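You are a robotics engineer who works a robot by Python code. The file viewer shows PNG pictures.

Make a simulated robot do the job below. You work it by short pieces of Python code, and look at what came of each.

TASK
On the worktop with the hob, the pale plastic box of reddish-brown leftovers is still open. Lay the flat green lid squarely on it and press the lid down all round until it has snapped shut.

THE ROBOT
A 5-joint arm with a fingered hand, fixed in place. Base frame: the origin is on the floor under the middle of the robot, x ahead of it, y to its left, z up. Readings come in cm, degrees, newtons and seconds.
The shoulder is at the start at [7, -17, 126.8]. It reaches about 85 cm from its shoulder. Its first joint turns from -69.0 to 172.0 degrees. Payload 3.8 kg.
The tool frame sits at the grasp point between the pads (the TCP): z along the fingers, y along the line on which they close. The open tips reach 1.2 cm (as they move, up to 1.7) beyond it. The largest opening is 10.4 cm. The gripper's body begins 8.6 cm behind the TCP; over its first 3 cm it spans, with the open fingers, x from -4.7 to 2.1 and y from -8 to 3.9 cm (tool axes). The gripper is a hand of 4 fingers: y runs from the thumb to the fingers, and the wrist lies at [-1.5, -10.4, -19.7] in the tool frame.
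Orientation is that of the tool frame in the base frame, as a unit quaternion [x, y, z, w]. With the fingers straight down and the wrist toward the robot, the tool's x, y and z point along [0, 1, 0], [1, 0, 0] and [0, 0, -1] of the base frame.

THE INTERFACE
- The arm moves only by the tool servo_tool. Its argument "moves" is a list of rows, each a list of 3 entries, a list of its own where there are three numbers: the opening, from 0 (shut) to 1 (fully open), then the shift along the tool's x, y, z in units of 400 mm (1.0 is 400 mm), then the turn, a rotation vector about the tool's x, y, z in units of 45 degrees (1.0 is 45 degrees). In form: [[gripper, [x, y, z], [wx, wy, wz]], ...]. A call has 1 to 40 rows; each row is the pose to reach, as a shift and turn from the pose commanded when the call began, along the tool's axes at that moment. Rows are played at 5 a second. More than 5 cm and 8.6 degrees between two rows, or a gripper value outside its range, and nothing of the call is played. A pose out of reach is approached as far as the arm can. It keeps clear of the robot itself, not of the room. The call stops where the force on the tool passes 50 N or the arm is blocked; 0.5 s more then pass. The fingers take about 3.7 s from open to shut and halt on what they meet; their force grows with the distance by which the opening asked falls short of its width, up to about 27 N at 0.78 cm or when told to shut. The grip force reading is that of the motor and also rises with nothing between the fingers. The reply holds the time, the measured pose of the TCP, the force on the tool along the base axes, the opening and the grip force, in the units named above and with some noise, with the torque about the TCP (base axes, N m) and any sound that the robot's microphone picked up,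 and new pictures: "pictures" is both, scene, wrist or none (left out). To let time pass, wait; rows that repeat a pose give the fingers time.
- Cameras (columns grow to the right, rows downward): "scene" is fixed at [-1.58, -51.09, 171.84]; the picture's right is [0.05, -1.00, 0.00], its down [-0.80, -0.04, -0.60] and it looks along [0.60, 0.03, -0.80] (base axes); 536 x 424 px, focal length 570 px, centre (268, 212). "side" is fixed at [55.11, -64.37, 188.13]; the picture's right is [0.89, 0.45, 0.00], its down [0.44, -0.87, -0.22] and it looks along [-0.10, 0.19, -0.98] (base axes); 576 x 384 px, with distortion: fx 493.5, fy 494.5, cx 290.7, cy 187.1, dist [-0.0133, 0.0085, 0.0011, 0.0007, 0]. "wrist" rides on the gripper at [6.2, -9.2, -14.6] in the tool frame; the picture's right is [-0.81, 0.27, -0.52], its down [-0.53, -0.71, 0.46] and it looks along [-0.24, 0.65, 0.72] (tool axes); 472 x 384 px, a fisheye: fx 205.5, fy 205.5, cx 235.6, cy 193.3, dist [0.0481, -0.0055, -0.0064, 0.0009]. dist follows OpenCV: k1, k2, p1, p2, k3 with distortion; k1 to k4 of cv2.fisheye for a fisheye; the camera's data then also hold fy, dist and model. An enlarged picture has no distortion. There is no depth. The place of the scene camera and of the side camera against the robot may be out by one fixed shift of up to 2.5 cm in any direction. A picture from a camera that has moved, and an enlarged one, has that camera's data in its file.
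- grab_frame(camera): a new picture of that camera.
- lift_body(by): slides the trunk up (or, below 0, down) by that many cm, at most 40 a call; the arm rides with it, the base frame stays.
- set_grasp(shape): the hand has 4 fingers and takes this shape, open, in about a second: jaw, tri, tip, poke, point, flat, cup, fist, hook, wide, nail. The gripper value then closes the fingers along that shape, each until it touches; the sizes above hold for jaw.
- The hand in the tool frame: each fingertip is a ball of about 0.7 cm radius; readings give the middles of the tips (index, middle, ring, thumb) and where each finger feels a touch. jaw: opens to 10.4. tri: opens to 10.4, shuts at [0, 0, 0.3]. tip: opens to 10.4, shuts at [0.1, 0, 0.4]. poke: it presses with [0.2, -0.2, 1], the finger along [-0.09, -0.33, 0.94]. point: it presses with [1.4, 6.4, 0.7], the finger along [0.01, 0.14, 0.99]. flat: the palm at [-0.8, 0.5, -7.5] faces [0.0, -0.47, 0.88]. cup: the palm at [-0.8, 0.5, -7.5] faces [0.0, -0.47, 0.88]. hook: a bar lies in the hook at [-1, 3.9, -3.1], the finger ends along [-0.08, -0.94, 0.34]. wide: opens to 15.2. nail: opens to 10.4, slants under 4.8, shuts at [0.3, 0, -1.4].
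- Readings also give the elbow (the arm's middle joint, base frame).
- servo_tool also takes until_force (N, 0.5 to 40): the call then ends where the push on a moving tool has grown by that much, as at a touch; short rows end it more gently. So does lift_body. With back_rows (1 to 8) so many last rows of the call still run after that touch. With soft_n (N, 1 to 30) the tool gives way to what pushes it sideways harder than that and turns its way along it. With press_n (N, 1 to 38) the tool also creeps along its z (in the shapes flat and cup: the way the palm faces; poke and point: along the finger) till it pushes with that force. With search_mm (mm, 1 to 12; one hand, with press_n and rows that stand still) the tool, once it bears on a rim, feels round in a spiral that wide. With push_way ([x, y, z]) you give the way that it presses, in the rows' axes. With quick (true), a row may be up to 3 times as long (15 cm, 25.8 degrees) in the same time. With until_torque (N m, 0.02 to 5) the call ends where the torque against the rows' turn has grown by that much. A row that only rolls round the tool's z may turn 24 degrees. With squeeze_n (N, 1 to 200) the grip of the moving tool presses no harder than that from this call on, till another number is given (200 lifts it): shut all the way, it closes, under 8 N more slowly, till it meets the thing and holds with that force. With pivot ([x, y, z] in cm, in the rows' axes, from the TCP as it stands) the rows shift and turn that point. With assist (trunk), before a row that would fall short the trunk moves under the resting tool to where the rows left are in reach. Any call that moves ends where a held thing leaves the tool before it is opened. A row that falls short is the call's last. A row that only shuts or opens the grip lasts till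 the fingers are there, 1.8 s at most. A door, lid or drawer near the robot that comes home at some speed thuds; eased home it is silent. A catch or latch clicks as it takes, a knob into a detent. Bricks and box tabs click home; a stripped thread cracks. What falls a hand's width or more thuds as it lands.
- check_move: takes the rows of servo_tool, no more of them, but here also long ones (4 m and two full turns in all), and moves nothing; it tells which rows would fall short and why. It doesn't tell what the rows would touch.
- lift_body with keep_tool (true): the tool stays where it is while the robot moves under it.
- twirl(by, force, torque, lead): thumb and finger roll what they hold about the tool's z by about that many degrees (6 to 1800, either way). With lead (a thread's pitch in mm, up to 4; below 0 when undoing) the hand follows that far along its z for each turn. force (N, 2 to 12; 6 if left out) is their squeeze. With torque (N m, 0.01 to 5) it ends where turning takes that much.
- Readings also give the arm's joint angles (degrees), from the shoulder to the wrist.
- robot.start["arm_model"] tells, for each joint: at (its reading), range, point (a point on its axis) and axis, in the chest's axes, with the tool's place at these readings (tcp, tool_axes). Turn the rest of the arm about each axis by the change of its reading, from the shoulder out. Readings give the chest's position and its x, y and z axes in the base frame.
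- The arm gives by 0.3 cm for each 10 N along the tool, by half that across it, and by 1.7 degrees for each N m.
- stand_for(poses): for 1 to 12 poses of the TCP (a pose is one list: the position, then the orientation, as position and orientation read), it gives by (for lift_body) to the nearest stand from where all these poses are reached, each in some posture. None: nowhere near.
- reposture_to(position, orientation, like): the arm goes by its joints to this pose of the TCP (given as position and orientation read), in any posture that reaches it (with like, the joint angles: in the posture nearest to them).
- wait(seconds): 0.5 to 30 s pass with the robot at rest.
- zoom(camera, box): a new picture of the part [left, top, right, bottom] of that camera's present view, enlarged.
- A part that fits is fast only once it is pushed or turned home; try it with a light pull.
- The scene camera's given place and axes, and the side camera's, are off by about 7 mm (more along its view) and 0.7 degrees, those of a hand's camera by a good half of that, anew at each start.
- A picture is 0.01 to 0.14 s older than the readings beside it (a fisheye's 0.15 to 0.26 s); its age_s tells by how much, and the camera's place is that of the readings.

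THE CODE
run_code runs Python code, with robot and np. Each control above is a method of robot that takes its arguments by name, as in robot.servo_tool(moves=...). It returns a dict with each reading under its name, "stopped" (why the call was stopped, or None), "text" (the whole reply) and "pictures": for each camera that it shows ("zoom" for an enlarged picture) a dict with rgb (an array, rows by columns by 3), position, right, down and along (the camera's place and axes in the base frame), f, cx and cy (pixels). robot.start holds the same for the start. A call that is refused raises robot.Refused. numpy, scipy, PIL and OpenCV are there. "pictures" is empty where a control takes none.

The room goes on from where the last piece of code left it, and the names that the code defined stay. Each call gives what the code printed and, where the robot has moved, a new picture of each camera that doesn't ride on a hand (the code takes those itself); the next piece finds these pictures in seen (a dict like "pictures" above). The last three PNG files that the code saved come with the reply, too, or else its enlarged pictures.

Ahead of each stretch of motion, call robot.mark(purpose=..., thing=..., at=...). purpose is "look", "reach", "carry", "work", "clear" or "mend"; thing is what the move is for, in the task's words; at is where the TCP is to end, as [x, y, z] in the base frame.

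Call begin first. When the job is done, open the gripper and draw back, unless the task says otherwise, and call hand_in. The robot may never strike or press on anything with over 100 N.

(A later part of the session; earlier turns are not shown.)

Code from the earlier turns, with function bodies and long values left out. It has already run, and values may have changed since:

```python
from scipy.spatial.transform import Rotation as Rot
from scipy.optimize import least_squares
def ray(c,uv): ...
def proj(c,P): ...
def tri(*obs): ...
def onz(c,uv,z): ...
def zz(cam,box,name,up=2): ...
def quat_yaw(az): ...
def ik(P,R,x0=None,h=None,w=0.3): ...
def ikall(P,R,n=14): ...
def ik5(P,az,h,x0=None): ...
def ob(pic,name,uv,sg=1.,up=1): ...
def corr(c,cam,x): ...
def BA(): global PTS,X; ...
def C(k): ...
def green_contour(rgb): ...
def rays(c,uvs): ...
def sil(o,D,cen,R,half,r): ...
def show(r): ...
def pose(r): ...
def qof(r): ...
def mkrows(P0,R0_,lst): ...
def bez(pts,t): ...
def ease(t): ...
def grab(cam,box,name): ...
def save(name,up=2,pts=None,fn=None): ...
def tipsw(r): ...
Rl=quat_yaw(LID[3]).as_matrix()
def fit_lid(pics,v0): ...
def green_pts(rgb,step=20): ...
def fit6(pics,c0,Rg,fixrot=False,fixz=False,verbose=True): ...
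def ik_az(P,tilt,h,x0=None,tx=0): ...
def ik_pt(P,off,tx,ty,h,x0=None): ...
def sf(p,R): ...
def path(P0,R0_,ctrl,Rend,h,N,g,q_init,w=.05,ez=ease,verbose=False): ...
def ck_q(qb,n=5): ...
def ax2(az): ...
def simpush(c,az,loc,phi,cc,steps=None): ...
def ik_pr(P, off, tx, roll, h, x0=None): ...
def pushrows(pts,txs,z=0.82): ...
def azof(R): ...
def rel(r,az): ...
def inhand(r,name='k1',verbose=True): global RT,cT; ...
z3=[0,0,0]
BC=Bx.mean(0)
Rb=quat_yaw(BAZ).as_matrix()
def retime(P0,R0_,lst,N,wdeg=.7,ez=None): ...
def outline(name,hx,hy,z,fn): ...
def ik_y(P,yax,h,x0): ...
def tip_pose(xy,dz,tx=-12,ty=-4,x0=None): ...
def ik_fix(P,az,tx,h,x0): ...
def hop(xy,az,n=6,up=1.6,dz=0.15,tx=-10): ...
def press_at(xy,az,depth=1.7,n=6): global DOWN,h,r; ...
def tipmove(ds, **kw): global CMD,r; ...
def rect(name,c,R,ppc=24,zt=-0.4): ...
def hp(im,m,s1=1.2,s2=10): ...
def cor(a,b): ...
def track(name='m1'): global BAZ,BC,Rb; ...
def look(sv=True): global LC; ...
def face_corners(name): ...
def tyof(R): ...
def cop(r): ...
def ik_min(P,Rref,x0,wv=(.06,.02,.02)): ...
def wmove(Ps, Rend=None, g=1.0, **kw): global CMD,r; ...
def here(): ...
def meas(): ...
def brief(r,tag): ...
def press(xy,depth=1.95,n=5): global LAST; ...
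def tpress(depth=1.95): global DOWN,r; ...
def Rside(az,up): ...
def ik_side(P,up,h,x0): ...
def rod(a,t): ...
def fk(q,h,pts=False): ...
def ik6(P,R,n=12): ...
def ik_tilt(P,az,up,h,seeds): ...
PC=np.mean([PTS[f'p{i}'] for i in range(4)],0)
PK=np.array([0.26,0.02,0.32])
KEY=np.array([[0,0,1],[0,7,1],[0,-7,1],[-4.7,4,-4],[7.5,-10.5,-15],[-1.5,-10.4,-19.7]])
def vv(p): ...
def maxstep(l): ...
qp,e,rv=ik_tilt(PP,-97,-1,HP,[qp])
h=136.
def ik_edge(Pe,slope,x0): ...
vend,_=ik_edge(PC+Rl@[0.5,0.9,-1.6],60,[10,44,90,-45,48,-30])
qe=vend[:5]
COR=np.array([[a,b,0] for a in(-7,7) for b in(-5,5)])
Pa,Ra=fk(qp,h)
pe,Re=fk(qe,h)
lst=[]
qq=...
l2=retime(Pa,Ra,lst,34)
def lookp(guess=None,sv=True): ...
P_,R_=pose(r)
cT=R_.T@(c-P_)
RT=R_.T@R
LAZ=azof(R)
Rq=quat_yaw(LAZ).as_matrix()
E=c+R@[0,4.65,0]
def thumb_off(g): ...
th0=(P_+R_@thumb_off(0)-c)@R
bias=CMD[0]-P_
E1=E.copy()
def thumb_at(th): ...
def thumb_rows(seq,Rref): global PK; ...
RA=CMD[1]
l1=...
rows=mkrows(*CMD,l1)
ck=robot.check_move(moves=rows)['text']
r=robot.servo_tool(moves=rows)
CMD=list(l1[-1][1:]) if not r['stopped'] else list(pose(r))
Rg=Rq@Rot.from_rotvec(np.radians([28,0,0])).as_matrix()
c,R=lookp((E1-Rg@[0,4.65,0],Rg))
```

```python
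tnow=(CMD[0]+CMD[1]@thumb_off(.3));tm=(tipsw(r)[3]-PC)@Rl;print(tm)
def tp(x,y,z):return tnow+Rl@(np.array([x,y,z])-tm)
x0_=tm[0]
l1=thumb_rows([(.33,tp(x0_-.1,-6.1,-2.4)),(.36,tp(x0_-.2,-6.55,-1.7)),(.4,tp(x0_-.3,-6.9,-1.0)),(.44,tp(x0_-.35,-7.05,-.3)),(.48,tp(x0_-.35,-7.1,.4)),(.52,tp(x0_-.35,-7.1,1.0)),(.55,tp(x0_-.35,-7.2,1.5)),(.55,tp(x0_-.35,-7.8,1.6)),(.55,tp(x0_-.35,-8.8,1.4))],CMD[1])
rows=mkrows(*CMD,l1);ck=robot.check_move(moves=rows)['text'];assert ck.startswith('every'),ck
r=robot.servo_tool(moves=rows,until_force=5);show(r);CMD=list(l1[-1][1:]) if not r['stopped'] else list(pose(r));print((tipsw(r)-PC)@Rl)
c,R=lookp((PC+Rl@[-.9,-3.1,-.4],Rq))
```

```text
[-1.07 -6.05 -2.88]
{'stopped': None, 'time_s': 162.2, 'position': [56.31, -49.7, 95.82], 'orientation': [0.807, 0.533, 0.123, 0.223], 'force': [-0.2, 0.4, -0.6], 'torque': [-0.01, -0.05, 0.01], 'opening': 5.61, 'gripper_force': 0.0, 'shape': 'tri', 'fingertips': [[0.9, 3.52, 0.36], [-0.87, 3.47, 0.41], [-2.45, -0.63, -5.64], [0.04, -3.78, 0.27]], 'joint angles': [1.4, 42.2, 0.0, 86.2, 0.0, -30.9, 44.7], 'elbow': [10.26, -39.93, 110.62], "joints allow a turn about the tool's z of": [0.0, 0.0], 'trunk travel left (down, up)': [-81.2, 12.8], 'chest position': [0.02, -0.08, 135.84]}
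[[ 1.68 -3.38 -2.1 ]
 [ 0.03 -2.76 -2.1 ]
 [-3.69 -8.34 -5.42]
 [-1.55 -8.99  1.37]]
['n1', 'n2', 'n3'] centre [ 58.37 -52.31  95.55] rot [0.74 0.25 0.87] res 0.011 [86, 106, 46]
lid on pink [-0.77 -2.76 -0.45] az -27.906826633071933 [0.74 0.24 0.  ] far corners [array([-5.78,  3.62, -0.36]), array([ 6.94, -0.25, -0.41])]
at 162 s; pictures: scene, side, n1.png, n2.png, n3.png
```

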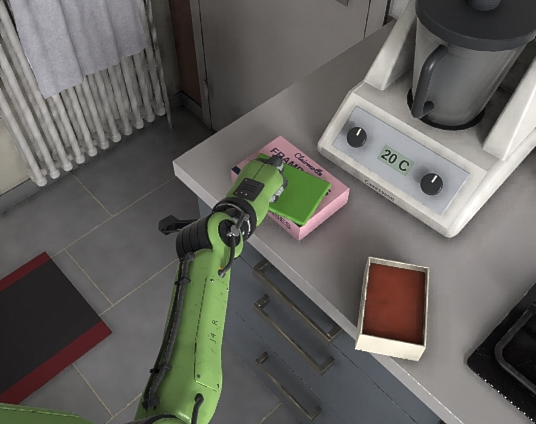

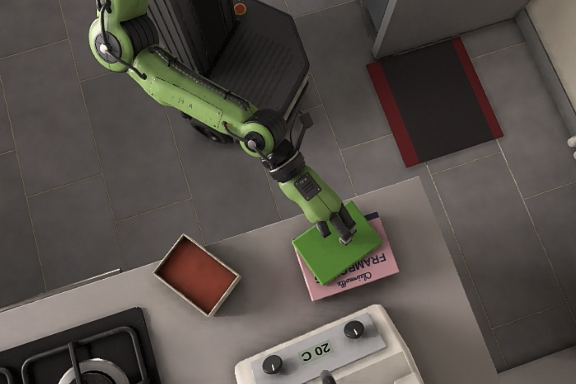

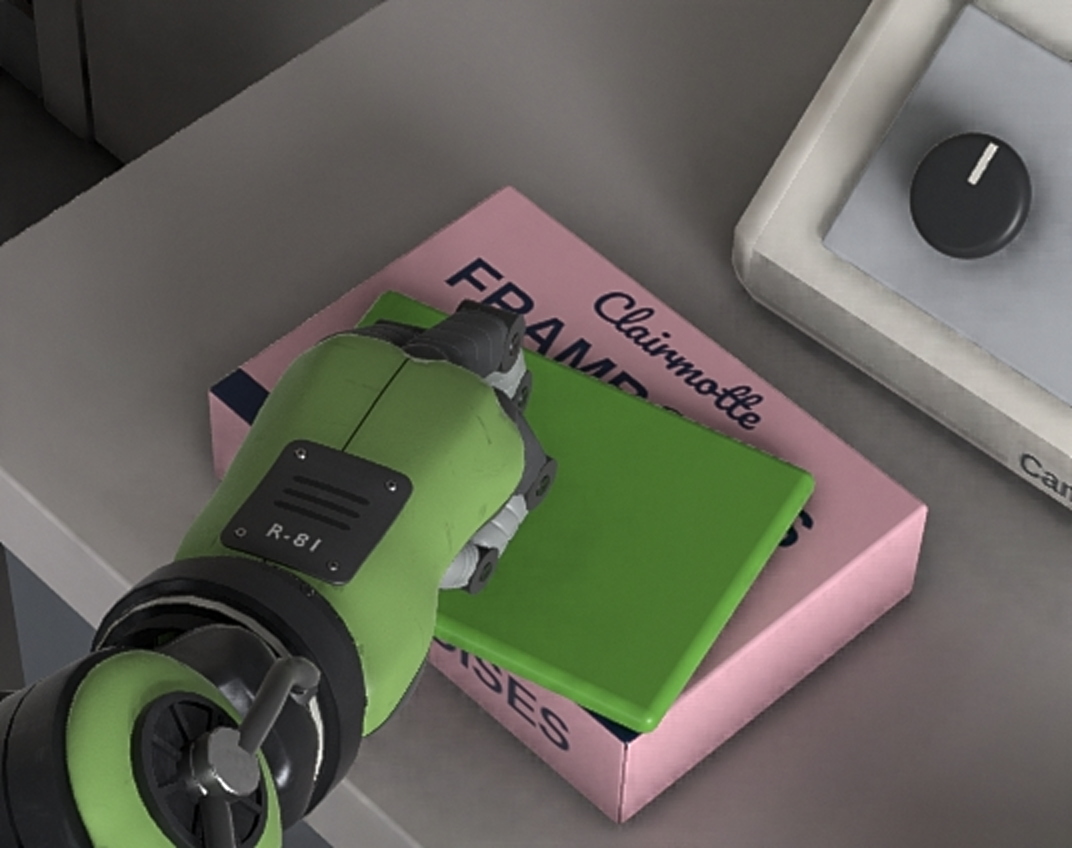

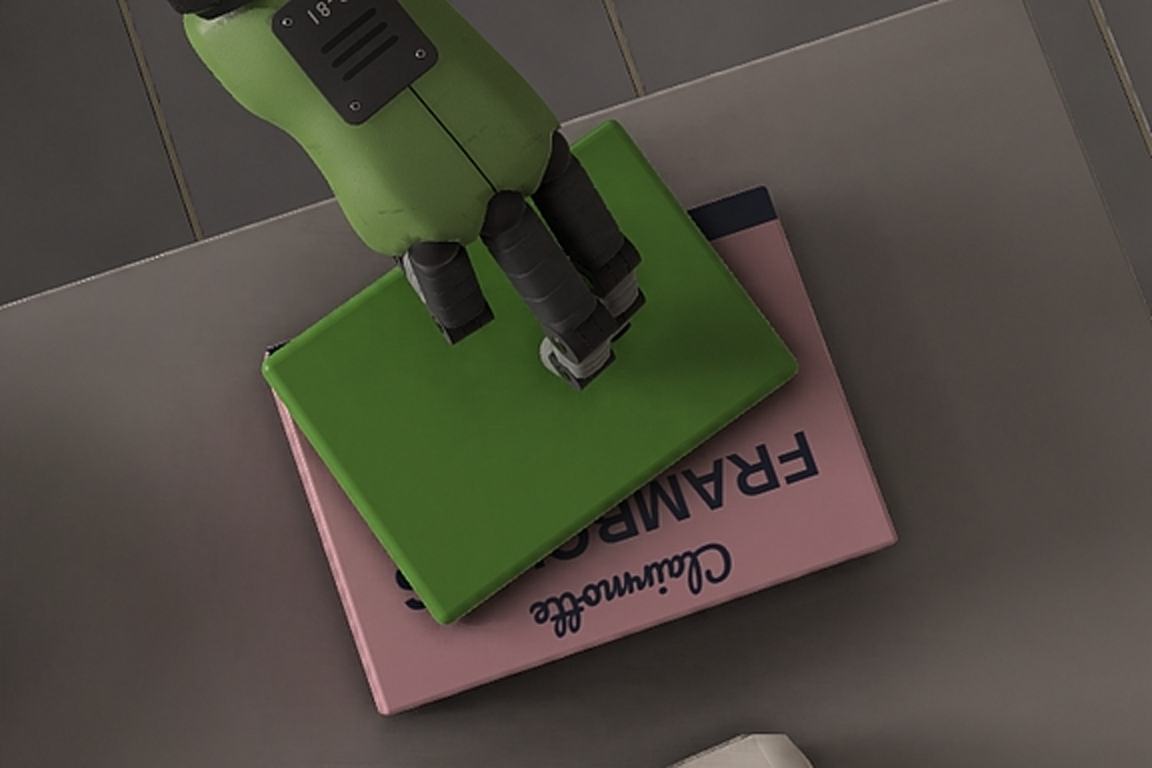

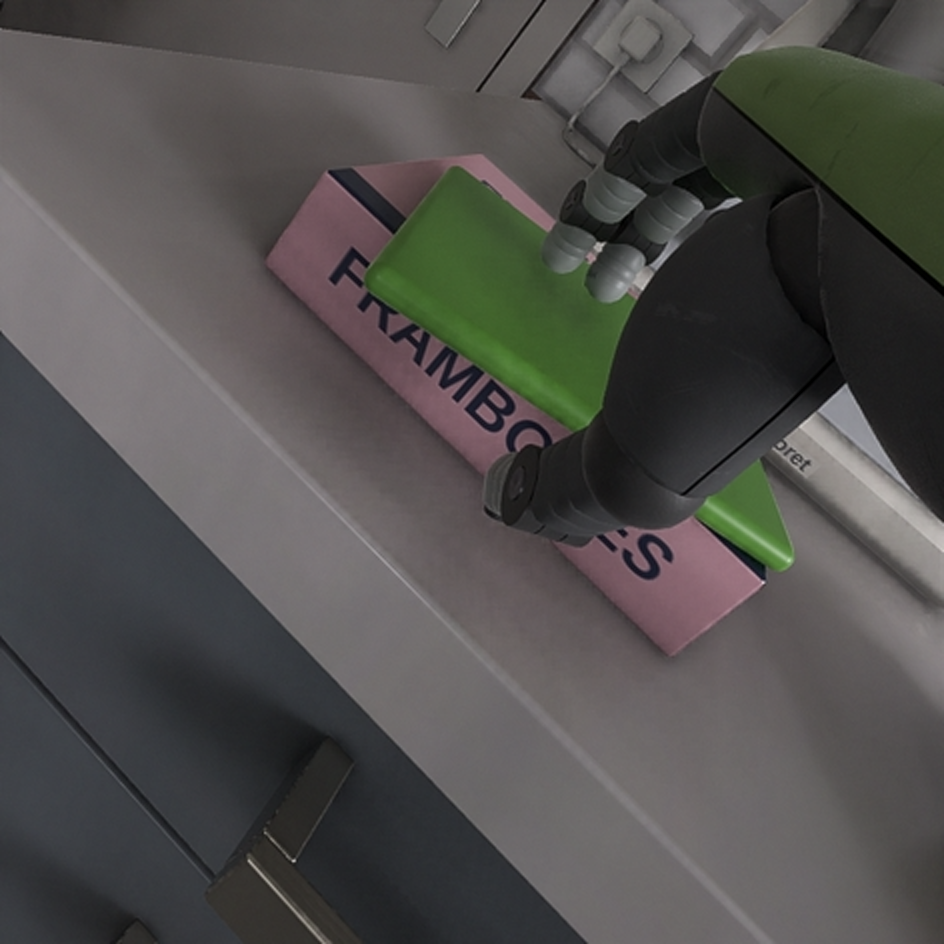

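```python
for az in(-47,-50,-53):
    for hh in(143.,144.5):print(az,hh,ik5(PC+Rl@[-1.3,0,-.9],az,hh,np.array([40,30,35,-50,35]))[:3])
def simcw(c,az,loc,phi,cc,azend):
    c=np.array(c[:2],float);out=[]
    for i in range(300):
        ex,ey=ax2(az);rr=ex*loc[0]+ey*loc[1];out.append(np.r_[c+rr,c,az])
        if az<=azend:break
        u=0.1*(ey*np.cos(np.radians(phi))+ex*np.sin(np.radians(phi)));rp=np.array([-rr[1],rr[0]])
        f=np.linalg.solve(np.eye(2)+np.outer(rp,rp)/cc**2,u);c=c+f;az+=np.degrees(rp@f/cc**2)
    return np.array(out)
o=simcw(c,azof(R),(5.3,-5.75),28,6.5,-50);pk=lambda p:((np.r_[p,95.1]-PC)@Rl)[:2]
print(len(o),pk(o[0,:2]),pk(o[-1,:2]),pk(o[-1,2:4]))
tnow=(CMD[0]+CMD[1]@thumb_off(.55));tm=(tipsw(r)[3]-PC)@Rl
a=pk(o[0,:2])
seq=[(.55,tp(-1.4,-9.9,.9)),(.55,tp(-.4,-10.6,.1)),(.55,tp(1.2,-11,-.5)),(.55,tp(a[0]-.3,a[1]-.8,-.6)),(.55,tp(*a,-.6))]
for i in np.linspace(0,len(o)-1,8).astype(int)[1:]:
    p=pk(o[i,:2]);seq.append((.55,tp(*p,np.interp(p[1],[-8,-6.6],[-.6,-.85]))))
l1=thumb_rows(seq,CMD[1])
rows=mkrows(*CMD,l1);ck=robot.check_move(moves=rows)['text'];assert ck.startswith('every'),ck
robot.mark(purpose='mend',thing='flat green lid',at=list(map(float,l1[-1][1])))
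r=robot.servo_tool(moves=rows);show(r);CMD=list(l1[-1][1:]) if not r['stopped'] else list(pose(r));print((tipsw(r)-PC)@Rl)
c,R=lookp((np.r_[o[-1,2:4],95.52],quat_yaw(-49).as_matrix()))
```

```text
-47 143.0 (array([ 41.44,  30.37,  34.37, -49.32,  30.28]), np.float64(5.472127319797734e-13), array([-0. , -5.1,  0. ]))
-47 144.5 (array([ 43.28,  29.89,  28.01, -44.13,  30.14]), np.float64(1.5089591311731065e-13), array([-0.  , -4.07,  0.  ]))
-50 143.0 (array([ 41.25,  30.48,  34.62, -49.74,  33.87]), np.float64(1.9421762733397557e-13), array([-0.  , -3.21,  0.  ]))
-50 144.5 (array([ 42.95,  30.  ,  28.48, -44.6 ,  33.8 ]), np.float64(1.5694796678768476e-14), array([ 0.  , -2.17, -0.  ]))
-53 143.0 (array([ 40.9 ,  30.59,  35.09, -50.17,  37.56]), np.float64(2.6828205849081325e-14), array([-0. , -1.3,  0. ]))
-53 144.5 (array([ 42.45,  30.11,  29.22, -45.12,  37.57]), np.float64(3.739886884669885e-14), array([-0.  , -0.24,  0.  ]))
56 [ 2.63 -9.8 ] [ 5.67 -5.26] [-0.17 -0.05]
{'stopped': None, 'time_s': 165.0, 'position': [64.06, -47.02, 98.09], 'orientation': [0.809, 0.528, 0.12, 0.227], 'force': [-0.3, 0.5, 0.1], 'torque': [0.03, 0.01, 0.01], 'opening': 5.62, 'gripper_force': 0.0, 'shape': 'tri', 'fingertips': [[0.9, 3.52, 0.36], [-0.87, 3.47, 0.41], [-2.45, -0.63, -5.64], [0.04, -3.78, 0.27]], 'touch': [None, None, None, [0.16, -4.0, 1.15]], 'joint angles': [17.5, 32.4, 0.0, 77.0, 0.0, -34.8, 30.9], 'elbow': [18.74, -35.08, 109.63], "joints allow a turn about the tool's z of": [0.0, 0.0], 'trunk travel left (down, up)': [-81.2, 12.8], 'chest position': [0.04, -0.05, 135.84]}
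[[ 9.02  0.24 -4.38]
 [ 7.35  0.84 -4.39]
 [ 3.73 -4.8  -7.69]
 [ 5.84 -5.39 -0.88]]
['n1', 'n2', 'n3'] centre [ 61.13 -53.76  95.63] rot [ 0.66 -0.11 -1.41] res 0.016 [110, 95, 94]
lid on pink [ 0.14  0.21 -0.53] az -47.594972781604405 [ 0.66 -0.1  -0.  ] far corners [array([-6.72,  4.54, -0.48]), array([ 6.56,  5.18, -0.46])]
at 165 s; pictures: scene, side, n1.png, n2.png, n3.png
```

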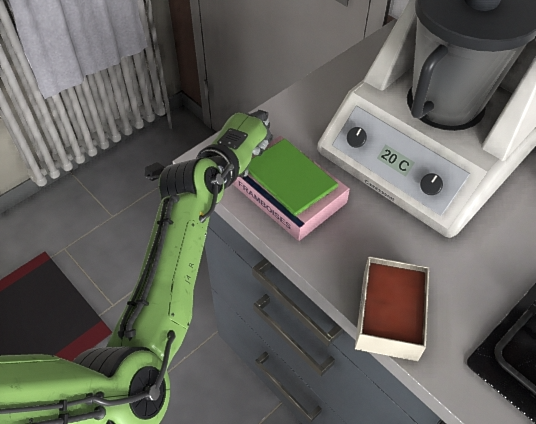

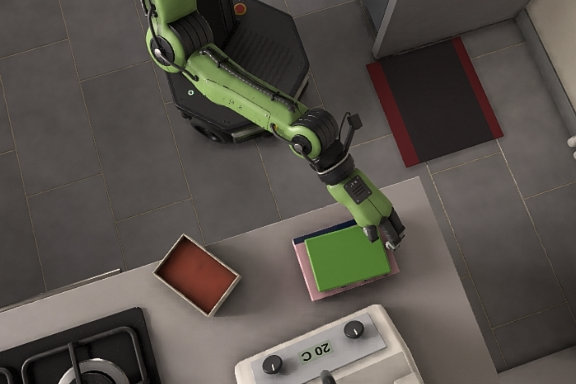

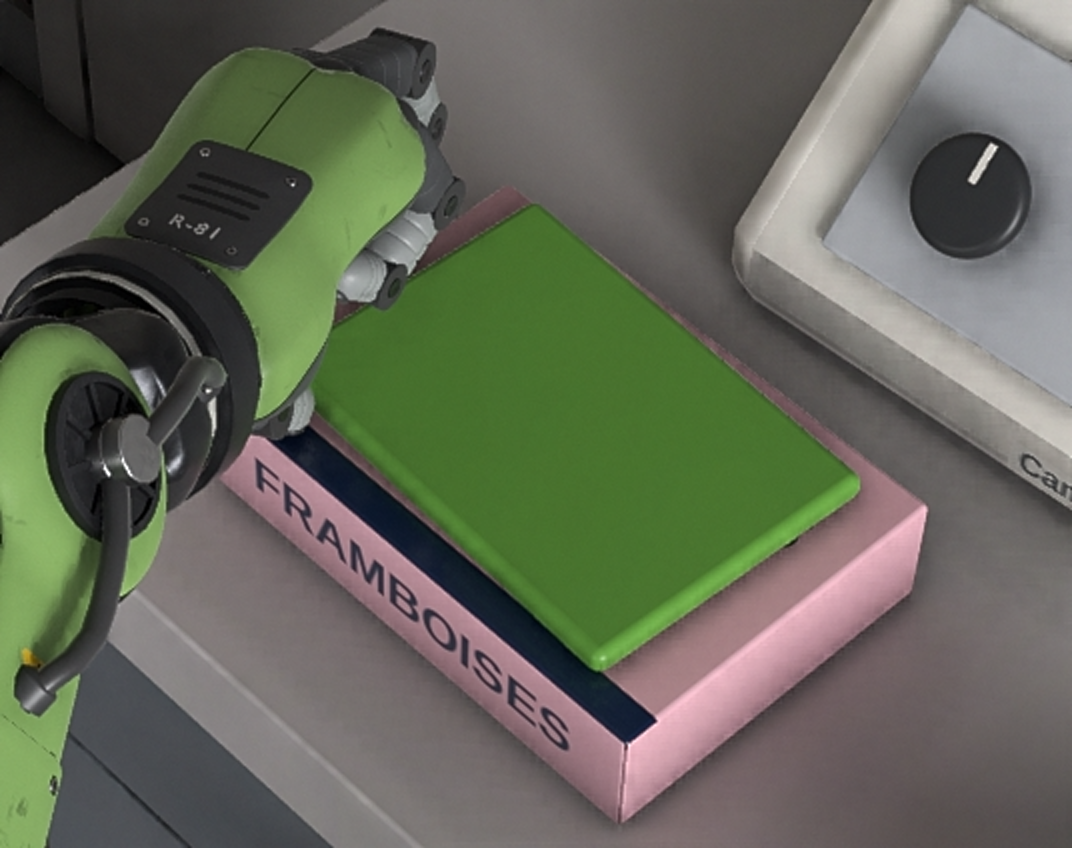

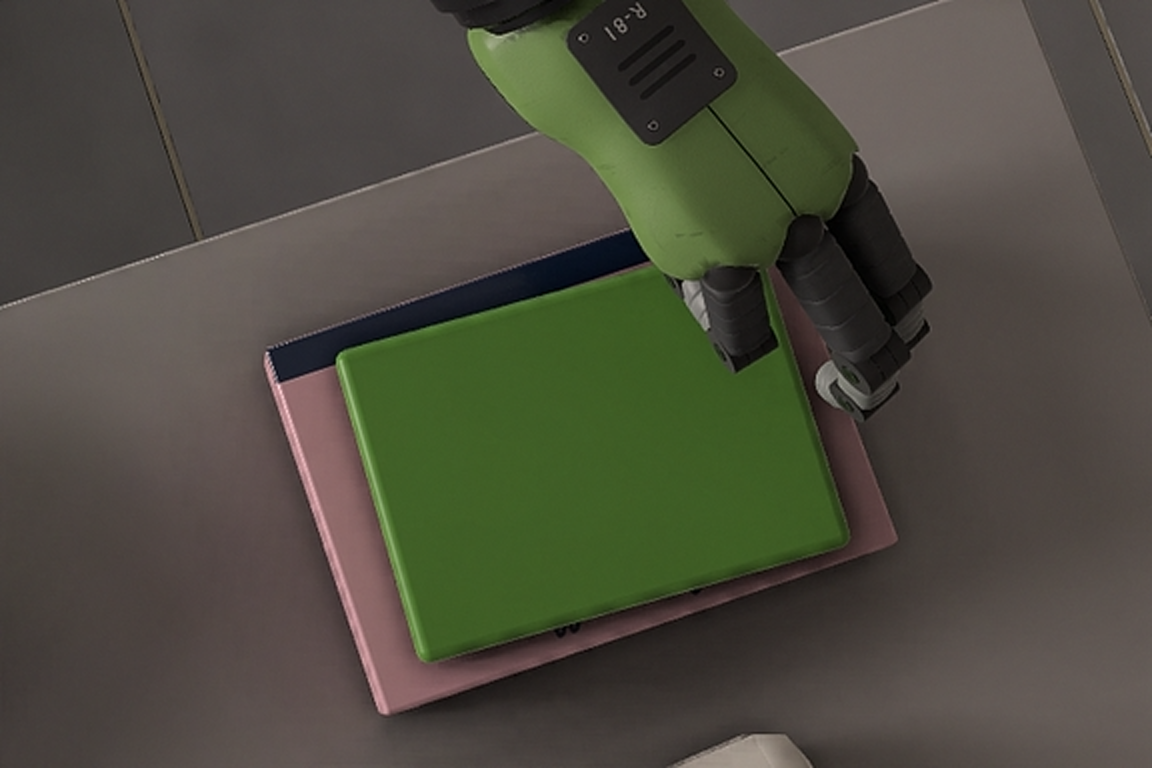

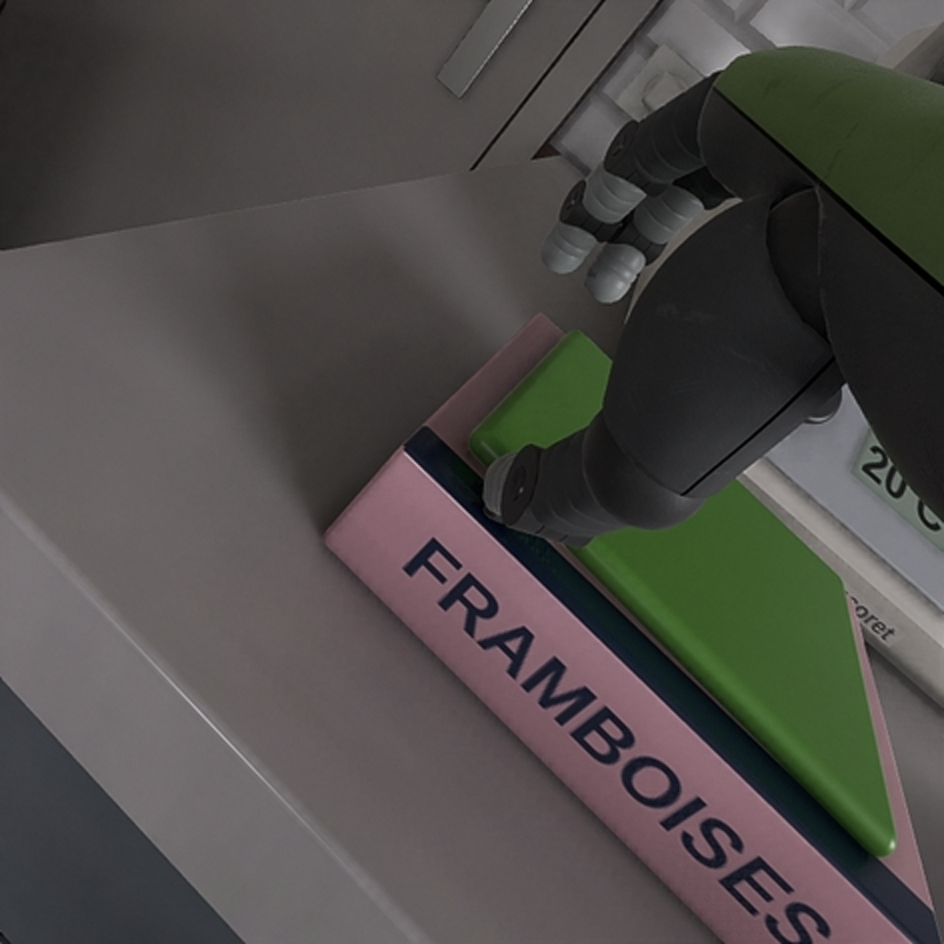

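```python
FL=c.copy();FAZ=azof(R);RF=quat_yaw(FAZ).as_matrix()
robot.mark(purpose='reach',thing='flat green lid',at=[float(FL[0]),float(FL[1]),96.1])
r=robot.lift_body(by=12.3);h=148.3
Pn,Rn=pose(r);PK=np.zeros(3)
G=FL+RF@[0,0.05,0];G[2]=100.0
qg,e=ik_fix(G,-48.8,-0.9,h,np.array([43,29,29,-45,32.]));pe,Re=fk(qg,h);print(qg,e,tyof(Re))
qa=ik_min(Pn,Rn,qof(r)[0],(.05,.05,.05));Pa,Ra=fk(qa,h)
lst=[]
for t in np.linspace(0,1,21)[1:]:
    qr=qa+(qg-qa)*t;Rr=fk(qr,h)[1];q=ik_min(bez([Pa,(Pa+pe)/2+[0,0,2],pe+[0,0,2],pe],t),Rr,qr,(.02,.02,.02));lst.append((min(1,.55+t),*fk(q,h)))
l2=retime(Pa,Ra,lst,11);rows=mkrows(Pa,Ra,l2);print(maxstep(l2));ck=robot.check_move(moves=rows)['text'];assert ck.startswith('every'),ck
r=robot.servo_tool(moves=rows);show(r)
r=robot.lift_body(by=-2.2);show(r);h-=2.2
c,R=lookp((FL,RF));print((tipsw(r)-c)@R)
c3,R3=fit6(['n3'],FL,RF);print((tipsw(r)-c3)@R3,rel(r,FAZ))
```

```text
[ 43.87  29.21  27.5  -42.72  33.38] 2.1867289358255173e-10 [-0.9  -0.95  0.01]
(np.float64(4.2577673500809565), np.float64(1.575088691687695))
{'stopped': None, 'time_s': 169.6, 'position': [61.28, -53.53, 100.01], 'orientation': [0.935, 0.355, -0.005, 0.011], 'force': [0.9, -1.0, 0.2], 'torque': [-0.01, 0.04, -0.01], 'opening': 9.8, 'gripper_force': 0.0, 'shape': 'tri', 'fingertips': [[0.66, 5.73, 0.33], [-0.78, 5.92, 0.37], [-2.45, -0.63, -5.64], [-0.03, -5.9, 0.2]], 'joint angles': [43.2, 29.1, 0.0, 28.8, 0.0, -43.3, 33.5], 'elbow': [29.48, -33.43, 128.86], "joints allow a turn about the tool's z of": [0.0, 0.0], 'trunk travel left (down, up)': [-93.5, 0.5], 'chest position': [-0.03, -0.07, 148.33]}
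{'stopped': None, 'time_s': 170.7, 'position': [61.35, -53.68, 97.7], 'orientation': [0.936, 0.353, -0.005, 0.012], 'force': [0.4, -0.2, -0.4], 'torque': [0.03, 0.02, -0.01], 'opening': 9.8, 'gripper_force': 0.2, 'shape': 'tri', 'fingertips': [[0.66, 5.73, 0.33], [-0.78, 5.92, 0.37], [-2.45, -0.63, -5.64], [-0.03, -5.9, 0.2]], 'joint angles': [43.3, 29.2, 0.0, 28.7, 0.0, -43.3, 33.4], 'elbow': [29.44, -33.55, 126.56], 'trunk travel left (down, up)': [-91.3, 2.7], 'chest position': [-0.04, -0.03, 145.96]}
['n1', 'n2', 'n3'] centre [ 61.2  -53.74  95.56] rot [-0.3   0.42  0.36] res 0.014 [89, 79, 93]
lid on pink [ 0.2   0.26 -0.46] az -47.95964808784845 [-0.3   0.43 -0.  ] far corners [array([-6.69,  4.54, -0.43]), array([ 6.59,  5.26, -0.53])]
[[ 0.75  5.81 -1.87]
 [-0.69  5.98 -1.87]
 [-2.13 -0.67 -7.83]
 [ 0.21 -5.83 -1.86]]
['n3'] centre [ 61.27 -53.81  95.53] rot [0.5  0.53 0.28] res 0.006 [94]
[[ 0.74  5.68 -1.98]
 [-0.71  5.85 -1.98]
 [-2.12 -0.89 -7.85]
 [ 0.21 -5.96 -1.8 ]] [-1.07 -1.03  1.08]
at 171 s; pictures: scene, side, n1.png, n2.png, n3.png
```

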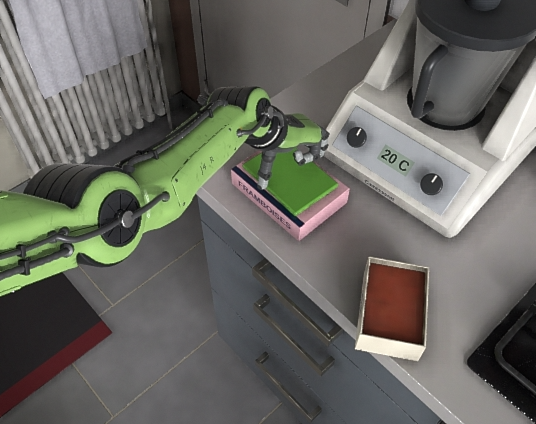

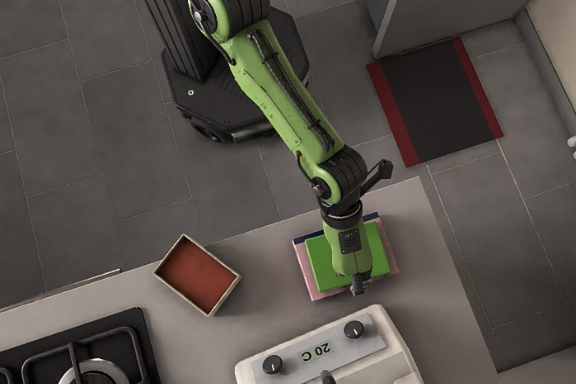

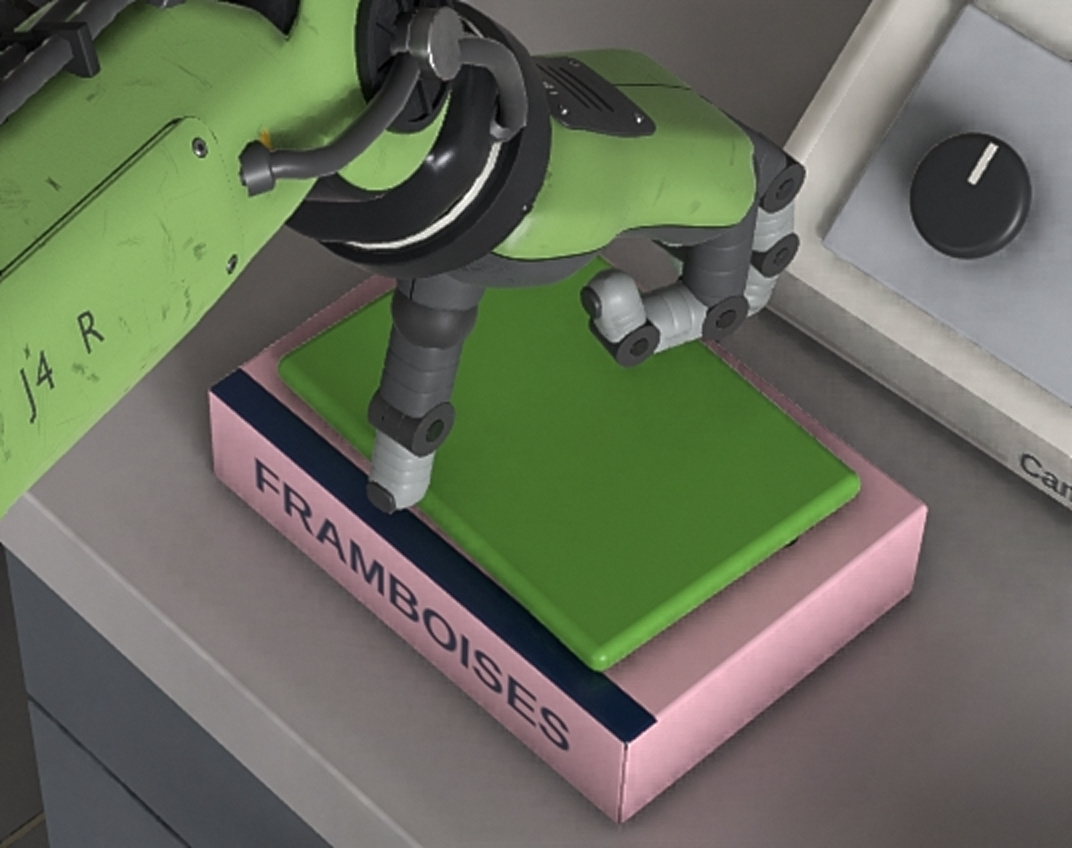

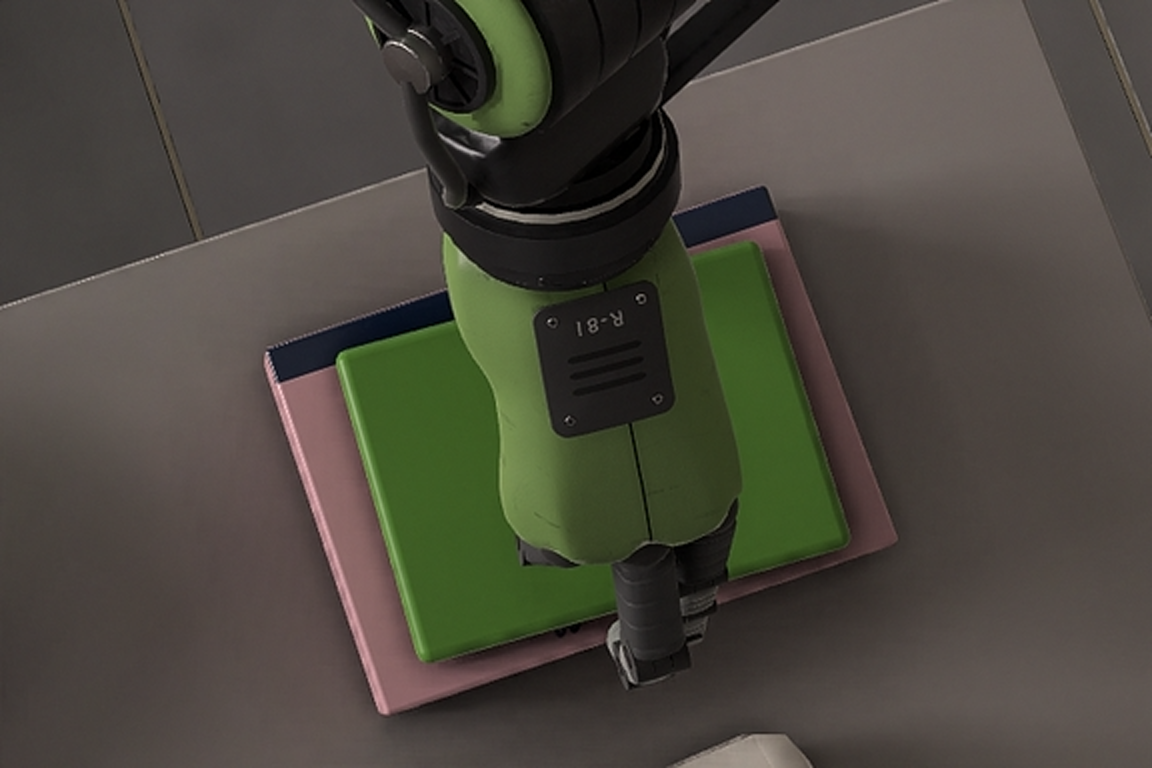

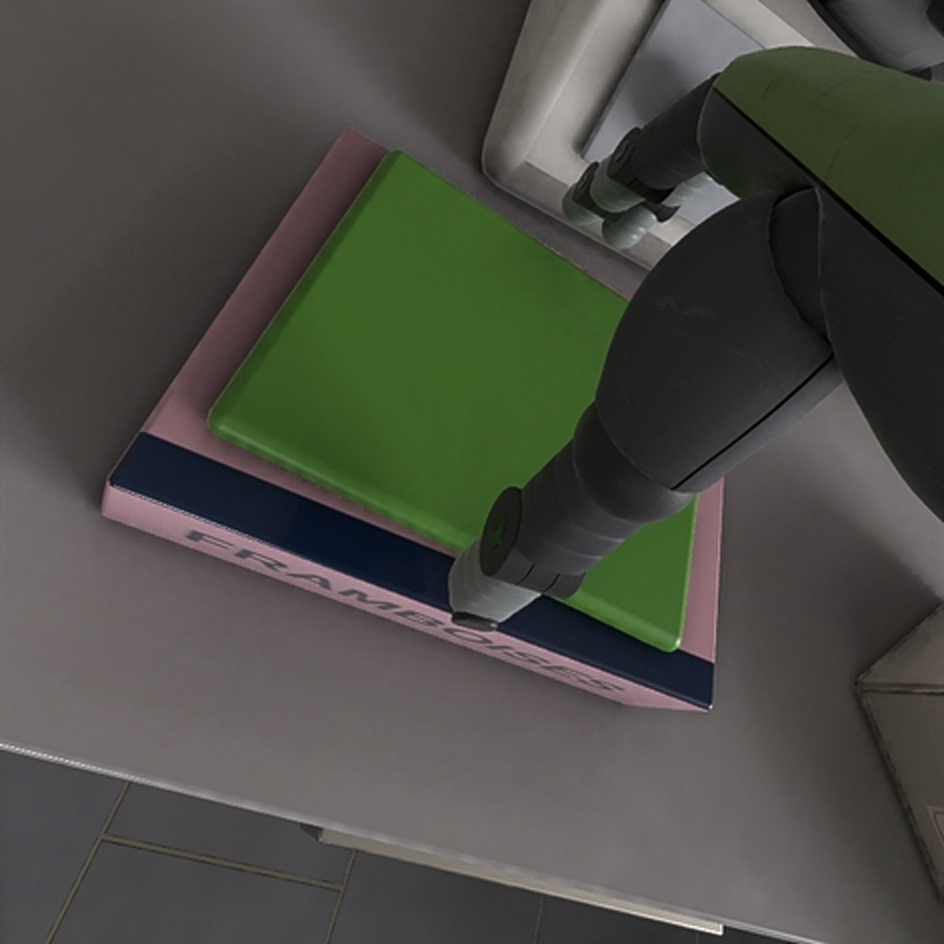

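```python
r=robot.lift_body(by=-1.9,until_force=5);show(r)
cT=np.array([-.2,0,.45]);RT=np.eye(3);inhand(r)
tl=(np.array(r['fingertips'])-cT)@RT
if tl[[0,1,3],2].min()>-.42:
    r=robot.servo_tool(moves=[[1.0,z3,z3]]+[[0.0,z3,z3]]*3,press_n=4,squeeze_n=6);show(r);inhand(r)
save('k1')
```

```text
{'stopped': None, 'time_s': 174.9, 'position': [61.24, -53.56, 95.84], 'orientation': [0.936, 0.353, -0.005, 0.012], 'force': [0.0, -0.4, 0.9], 'torque': [0.04, 0.01, 0.0], 'opening': 9.8, 'gripper_force': 0.1, 'shape': 'tri', 'fingertips': [[0.66, 5.73, 0.33], [-0.78, 5.92, 0.37], [-2.45, -0.63, -5.64], [-0.03, -5.9, 0.2]], 'touch': [None, None, None, [0.05, -5.94, 0.83]], 'joint angles': [43.3, 29.2, 0.0, 28.8, 0.0, -43.4, 33.4], 'elbow': [29.68, -33.64, 124.7], 'trunk travel left (down, up)': [-89.4, 4.6], 'chest position': [-0.03, -0.01, 144.15]}
t 174.9 lid in tool [-0.252, -0.085, 0.351] [ 1.49  1.4  -0.85] tips in lid [[0.83, 5.83, -0.15], [-0.62, 5.99, -0.15], [0.31, -5.81, 0.01]]
{'stopped': None, 'time_s': 177.6, 'position': [61.31, -53.58, 95.94], 'orientation': [0.935, 0.355, -0.004, 0.012], 'force': [0.1, -0.1, 4.5], 'mean force': [-0.32, 0.23, 3.55], 'torque': [0.11, 0.14, 0.02], 'opening': 9.44, 'gripper_force': 6.4, 'shape': 'tri', 'fingertips': [[0.87, 5.61, 0.43], [-0.82, 5.58, 0.4], [-2.48, -0.55, -6.25], [0.04, -5.59, 0.26]], 'touch': [[0.87, 5.01, 0.11], [-1.0, 5.49, 0.88], None, [0.04, -5.16, 0.31]], 'joint angles': [43.6, 29.1, 0.0, 28.3, 0.0, -43.2, 33.3], 'elbow': [29.31, -33.63, 124.65], "joints allow a turn about the tool's z of": [0.0, 0.0], 'trunk travel left (down, up)': [-89.4, 4.6], 'chest position': [-0.07, 0.04, 144.17]}
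t 177.6 lid in tool [-0.27, 0.041, 0.362] [ 1.08  1.38 -1.1 ] tips in lid [[1.03, 5.59, -0.01], [-0.66, 5.53, -0.08], [0.42, -5.62, 0.01]]
at 178 s; pictures: scene, side, k1.png
```

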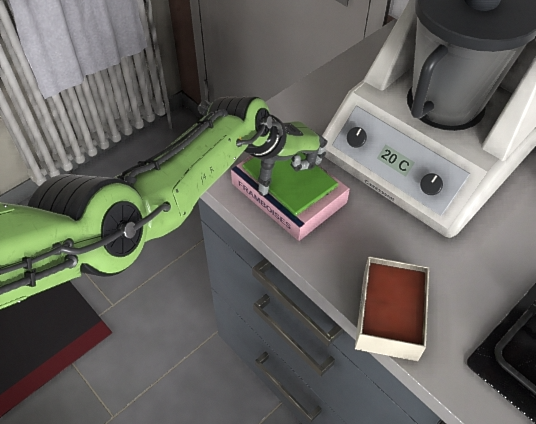

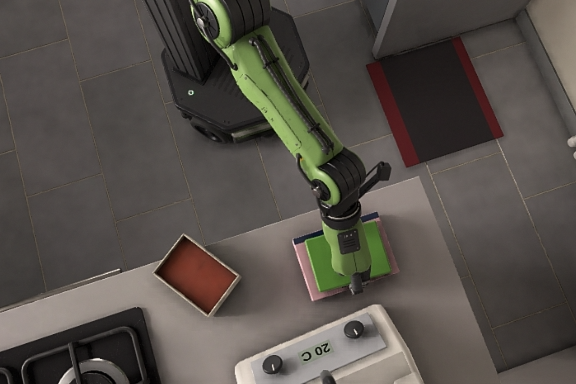

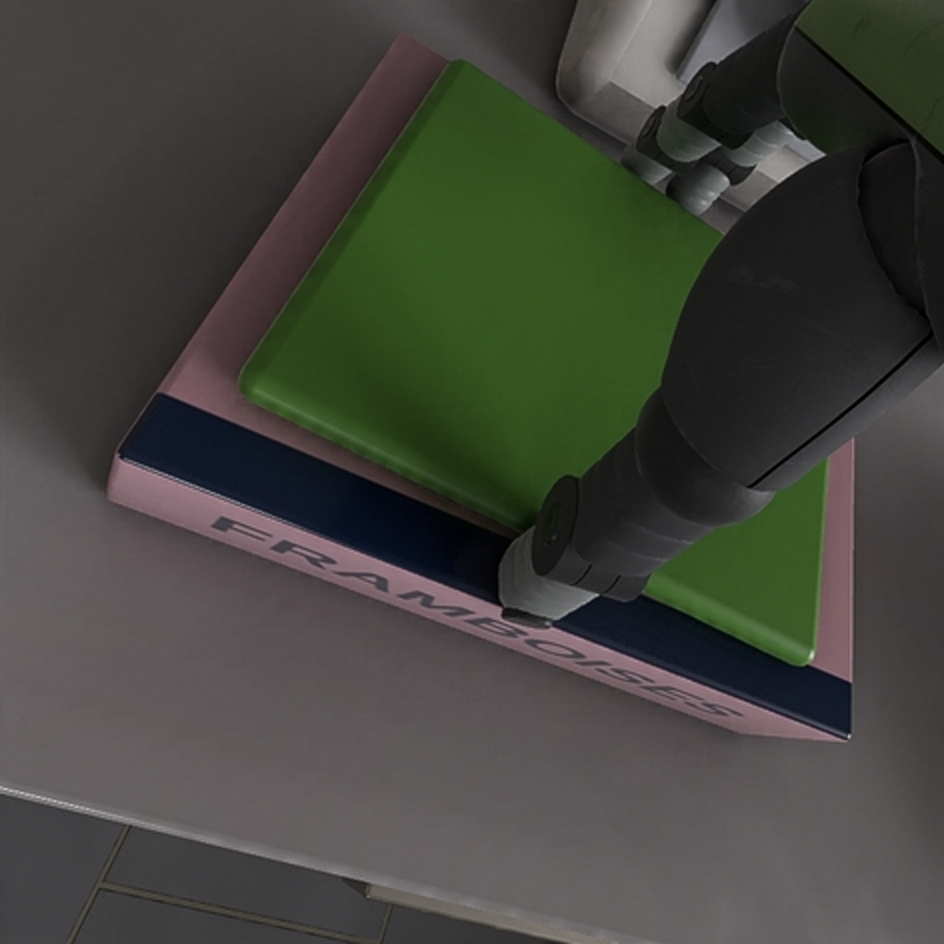

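```python
robot.mark(purpose='carry',thing='flat green lid',at=list(map(float,BC+[0,0,.8])))
r=robot.lift_body(by=4.3);show(r);inhand(r);h=148.77-r['trunk travel left (down, up)'][1]
grab('scene',[345,245,465,375],'m1');grab('side',[130,225,245,335],'m2');track()
outline('m2',6.7,4.8,0,'o1.png');outline('m1',6.7,4.8,0,'o2.png')
Rp=Rb@RT.T;Pp=BC+[0,0,0.46]-Rp@cT
print(Pp,ik(Pp,Rp,np.array([33,45,20,-55,80,148.])))
```

```text
{'stopped': None, 'time_s': 178.8, 'position': [61.33, -53.6, 99.93], 'orientation': [0.935, 0.355, -0.004, 0.011], 'force': [0.5, -0.1, 0.6], 'torque': [0.02, 0.02, 0.01], 'opening': 9.56, 'gripper_force': 6.1, 'shape': 'tri', 'fingertips': [[0.81, 5.73, 0.41], [-0.95, 5.65, 0.42], [-2.5, -0.38, -6.66], [-0.01, -5.44, 0.4]], 'touch': [[0.94, 5.13, 0.09], [-0.9, 5.15, 0.42], None, [0.03, -4.89, 0.07]], 'joint angles': [43.5, 29.1, 0.0, 28.1, 0.0, -42.8, 33.4], 'elbow': [29.52, -33.54, 128.71], 'trunk travel left (down, up)': [-93.7, 0.3], 'chest position': [-0.05, -0.14, 148.42]}
t 178.8 lid in tool [-0.27, 0.083, 0.358] [ 1.36  1.1  -0.86] tips in lid [[1.0, 5.66, -0.06], [-0.76, 5.56, -0.08], [0.34, -5.52, 0.18]]
box moved [-0.02 -1.76  0.  ] 5.9
[ 38.14 -69.41  96.73] (array([ 26.79,  43.57,  28.87, -56.98,  79.47, 148.77]), array([ 0.02, -0.02, -0.02]), array([-0.08,  0.13, -0.06]))
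at 179 s; pictures: scene, side, o1.png, o2.png
```

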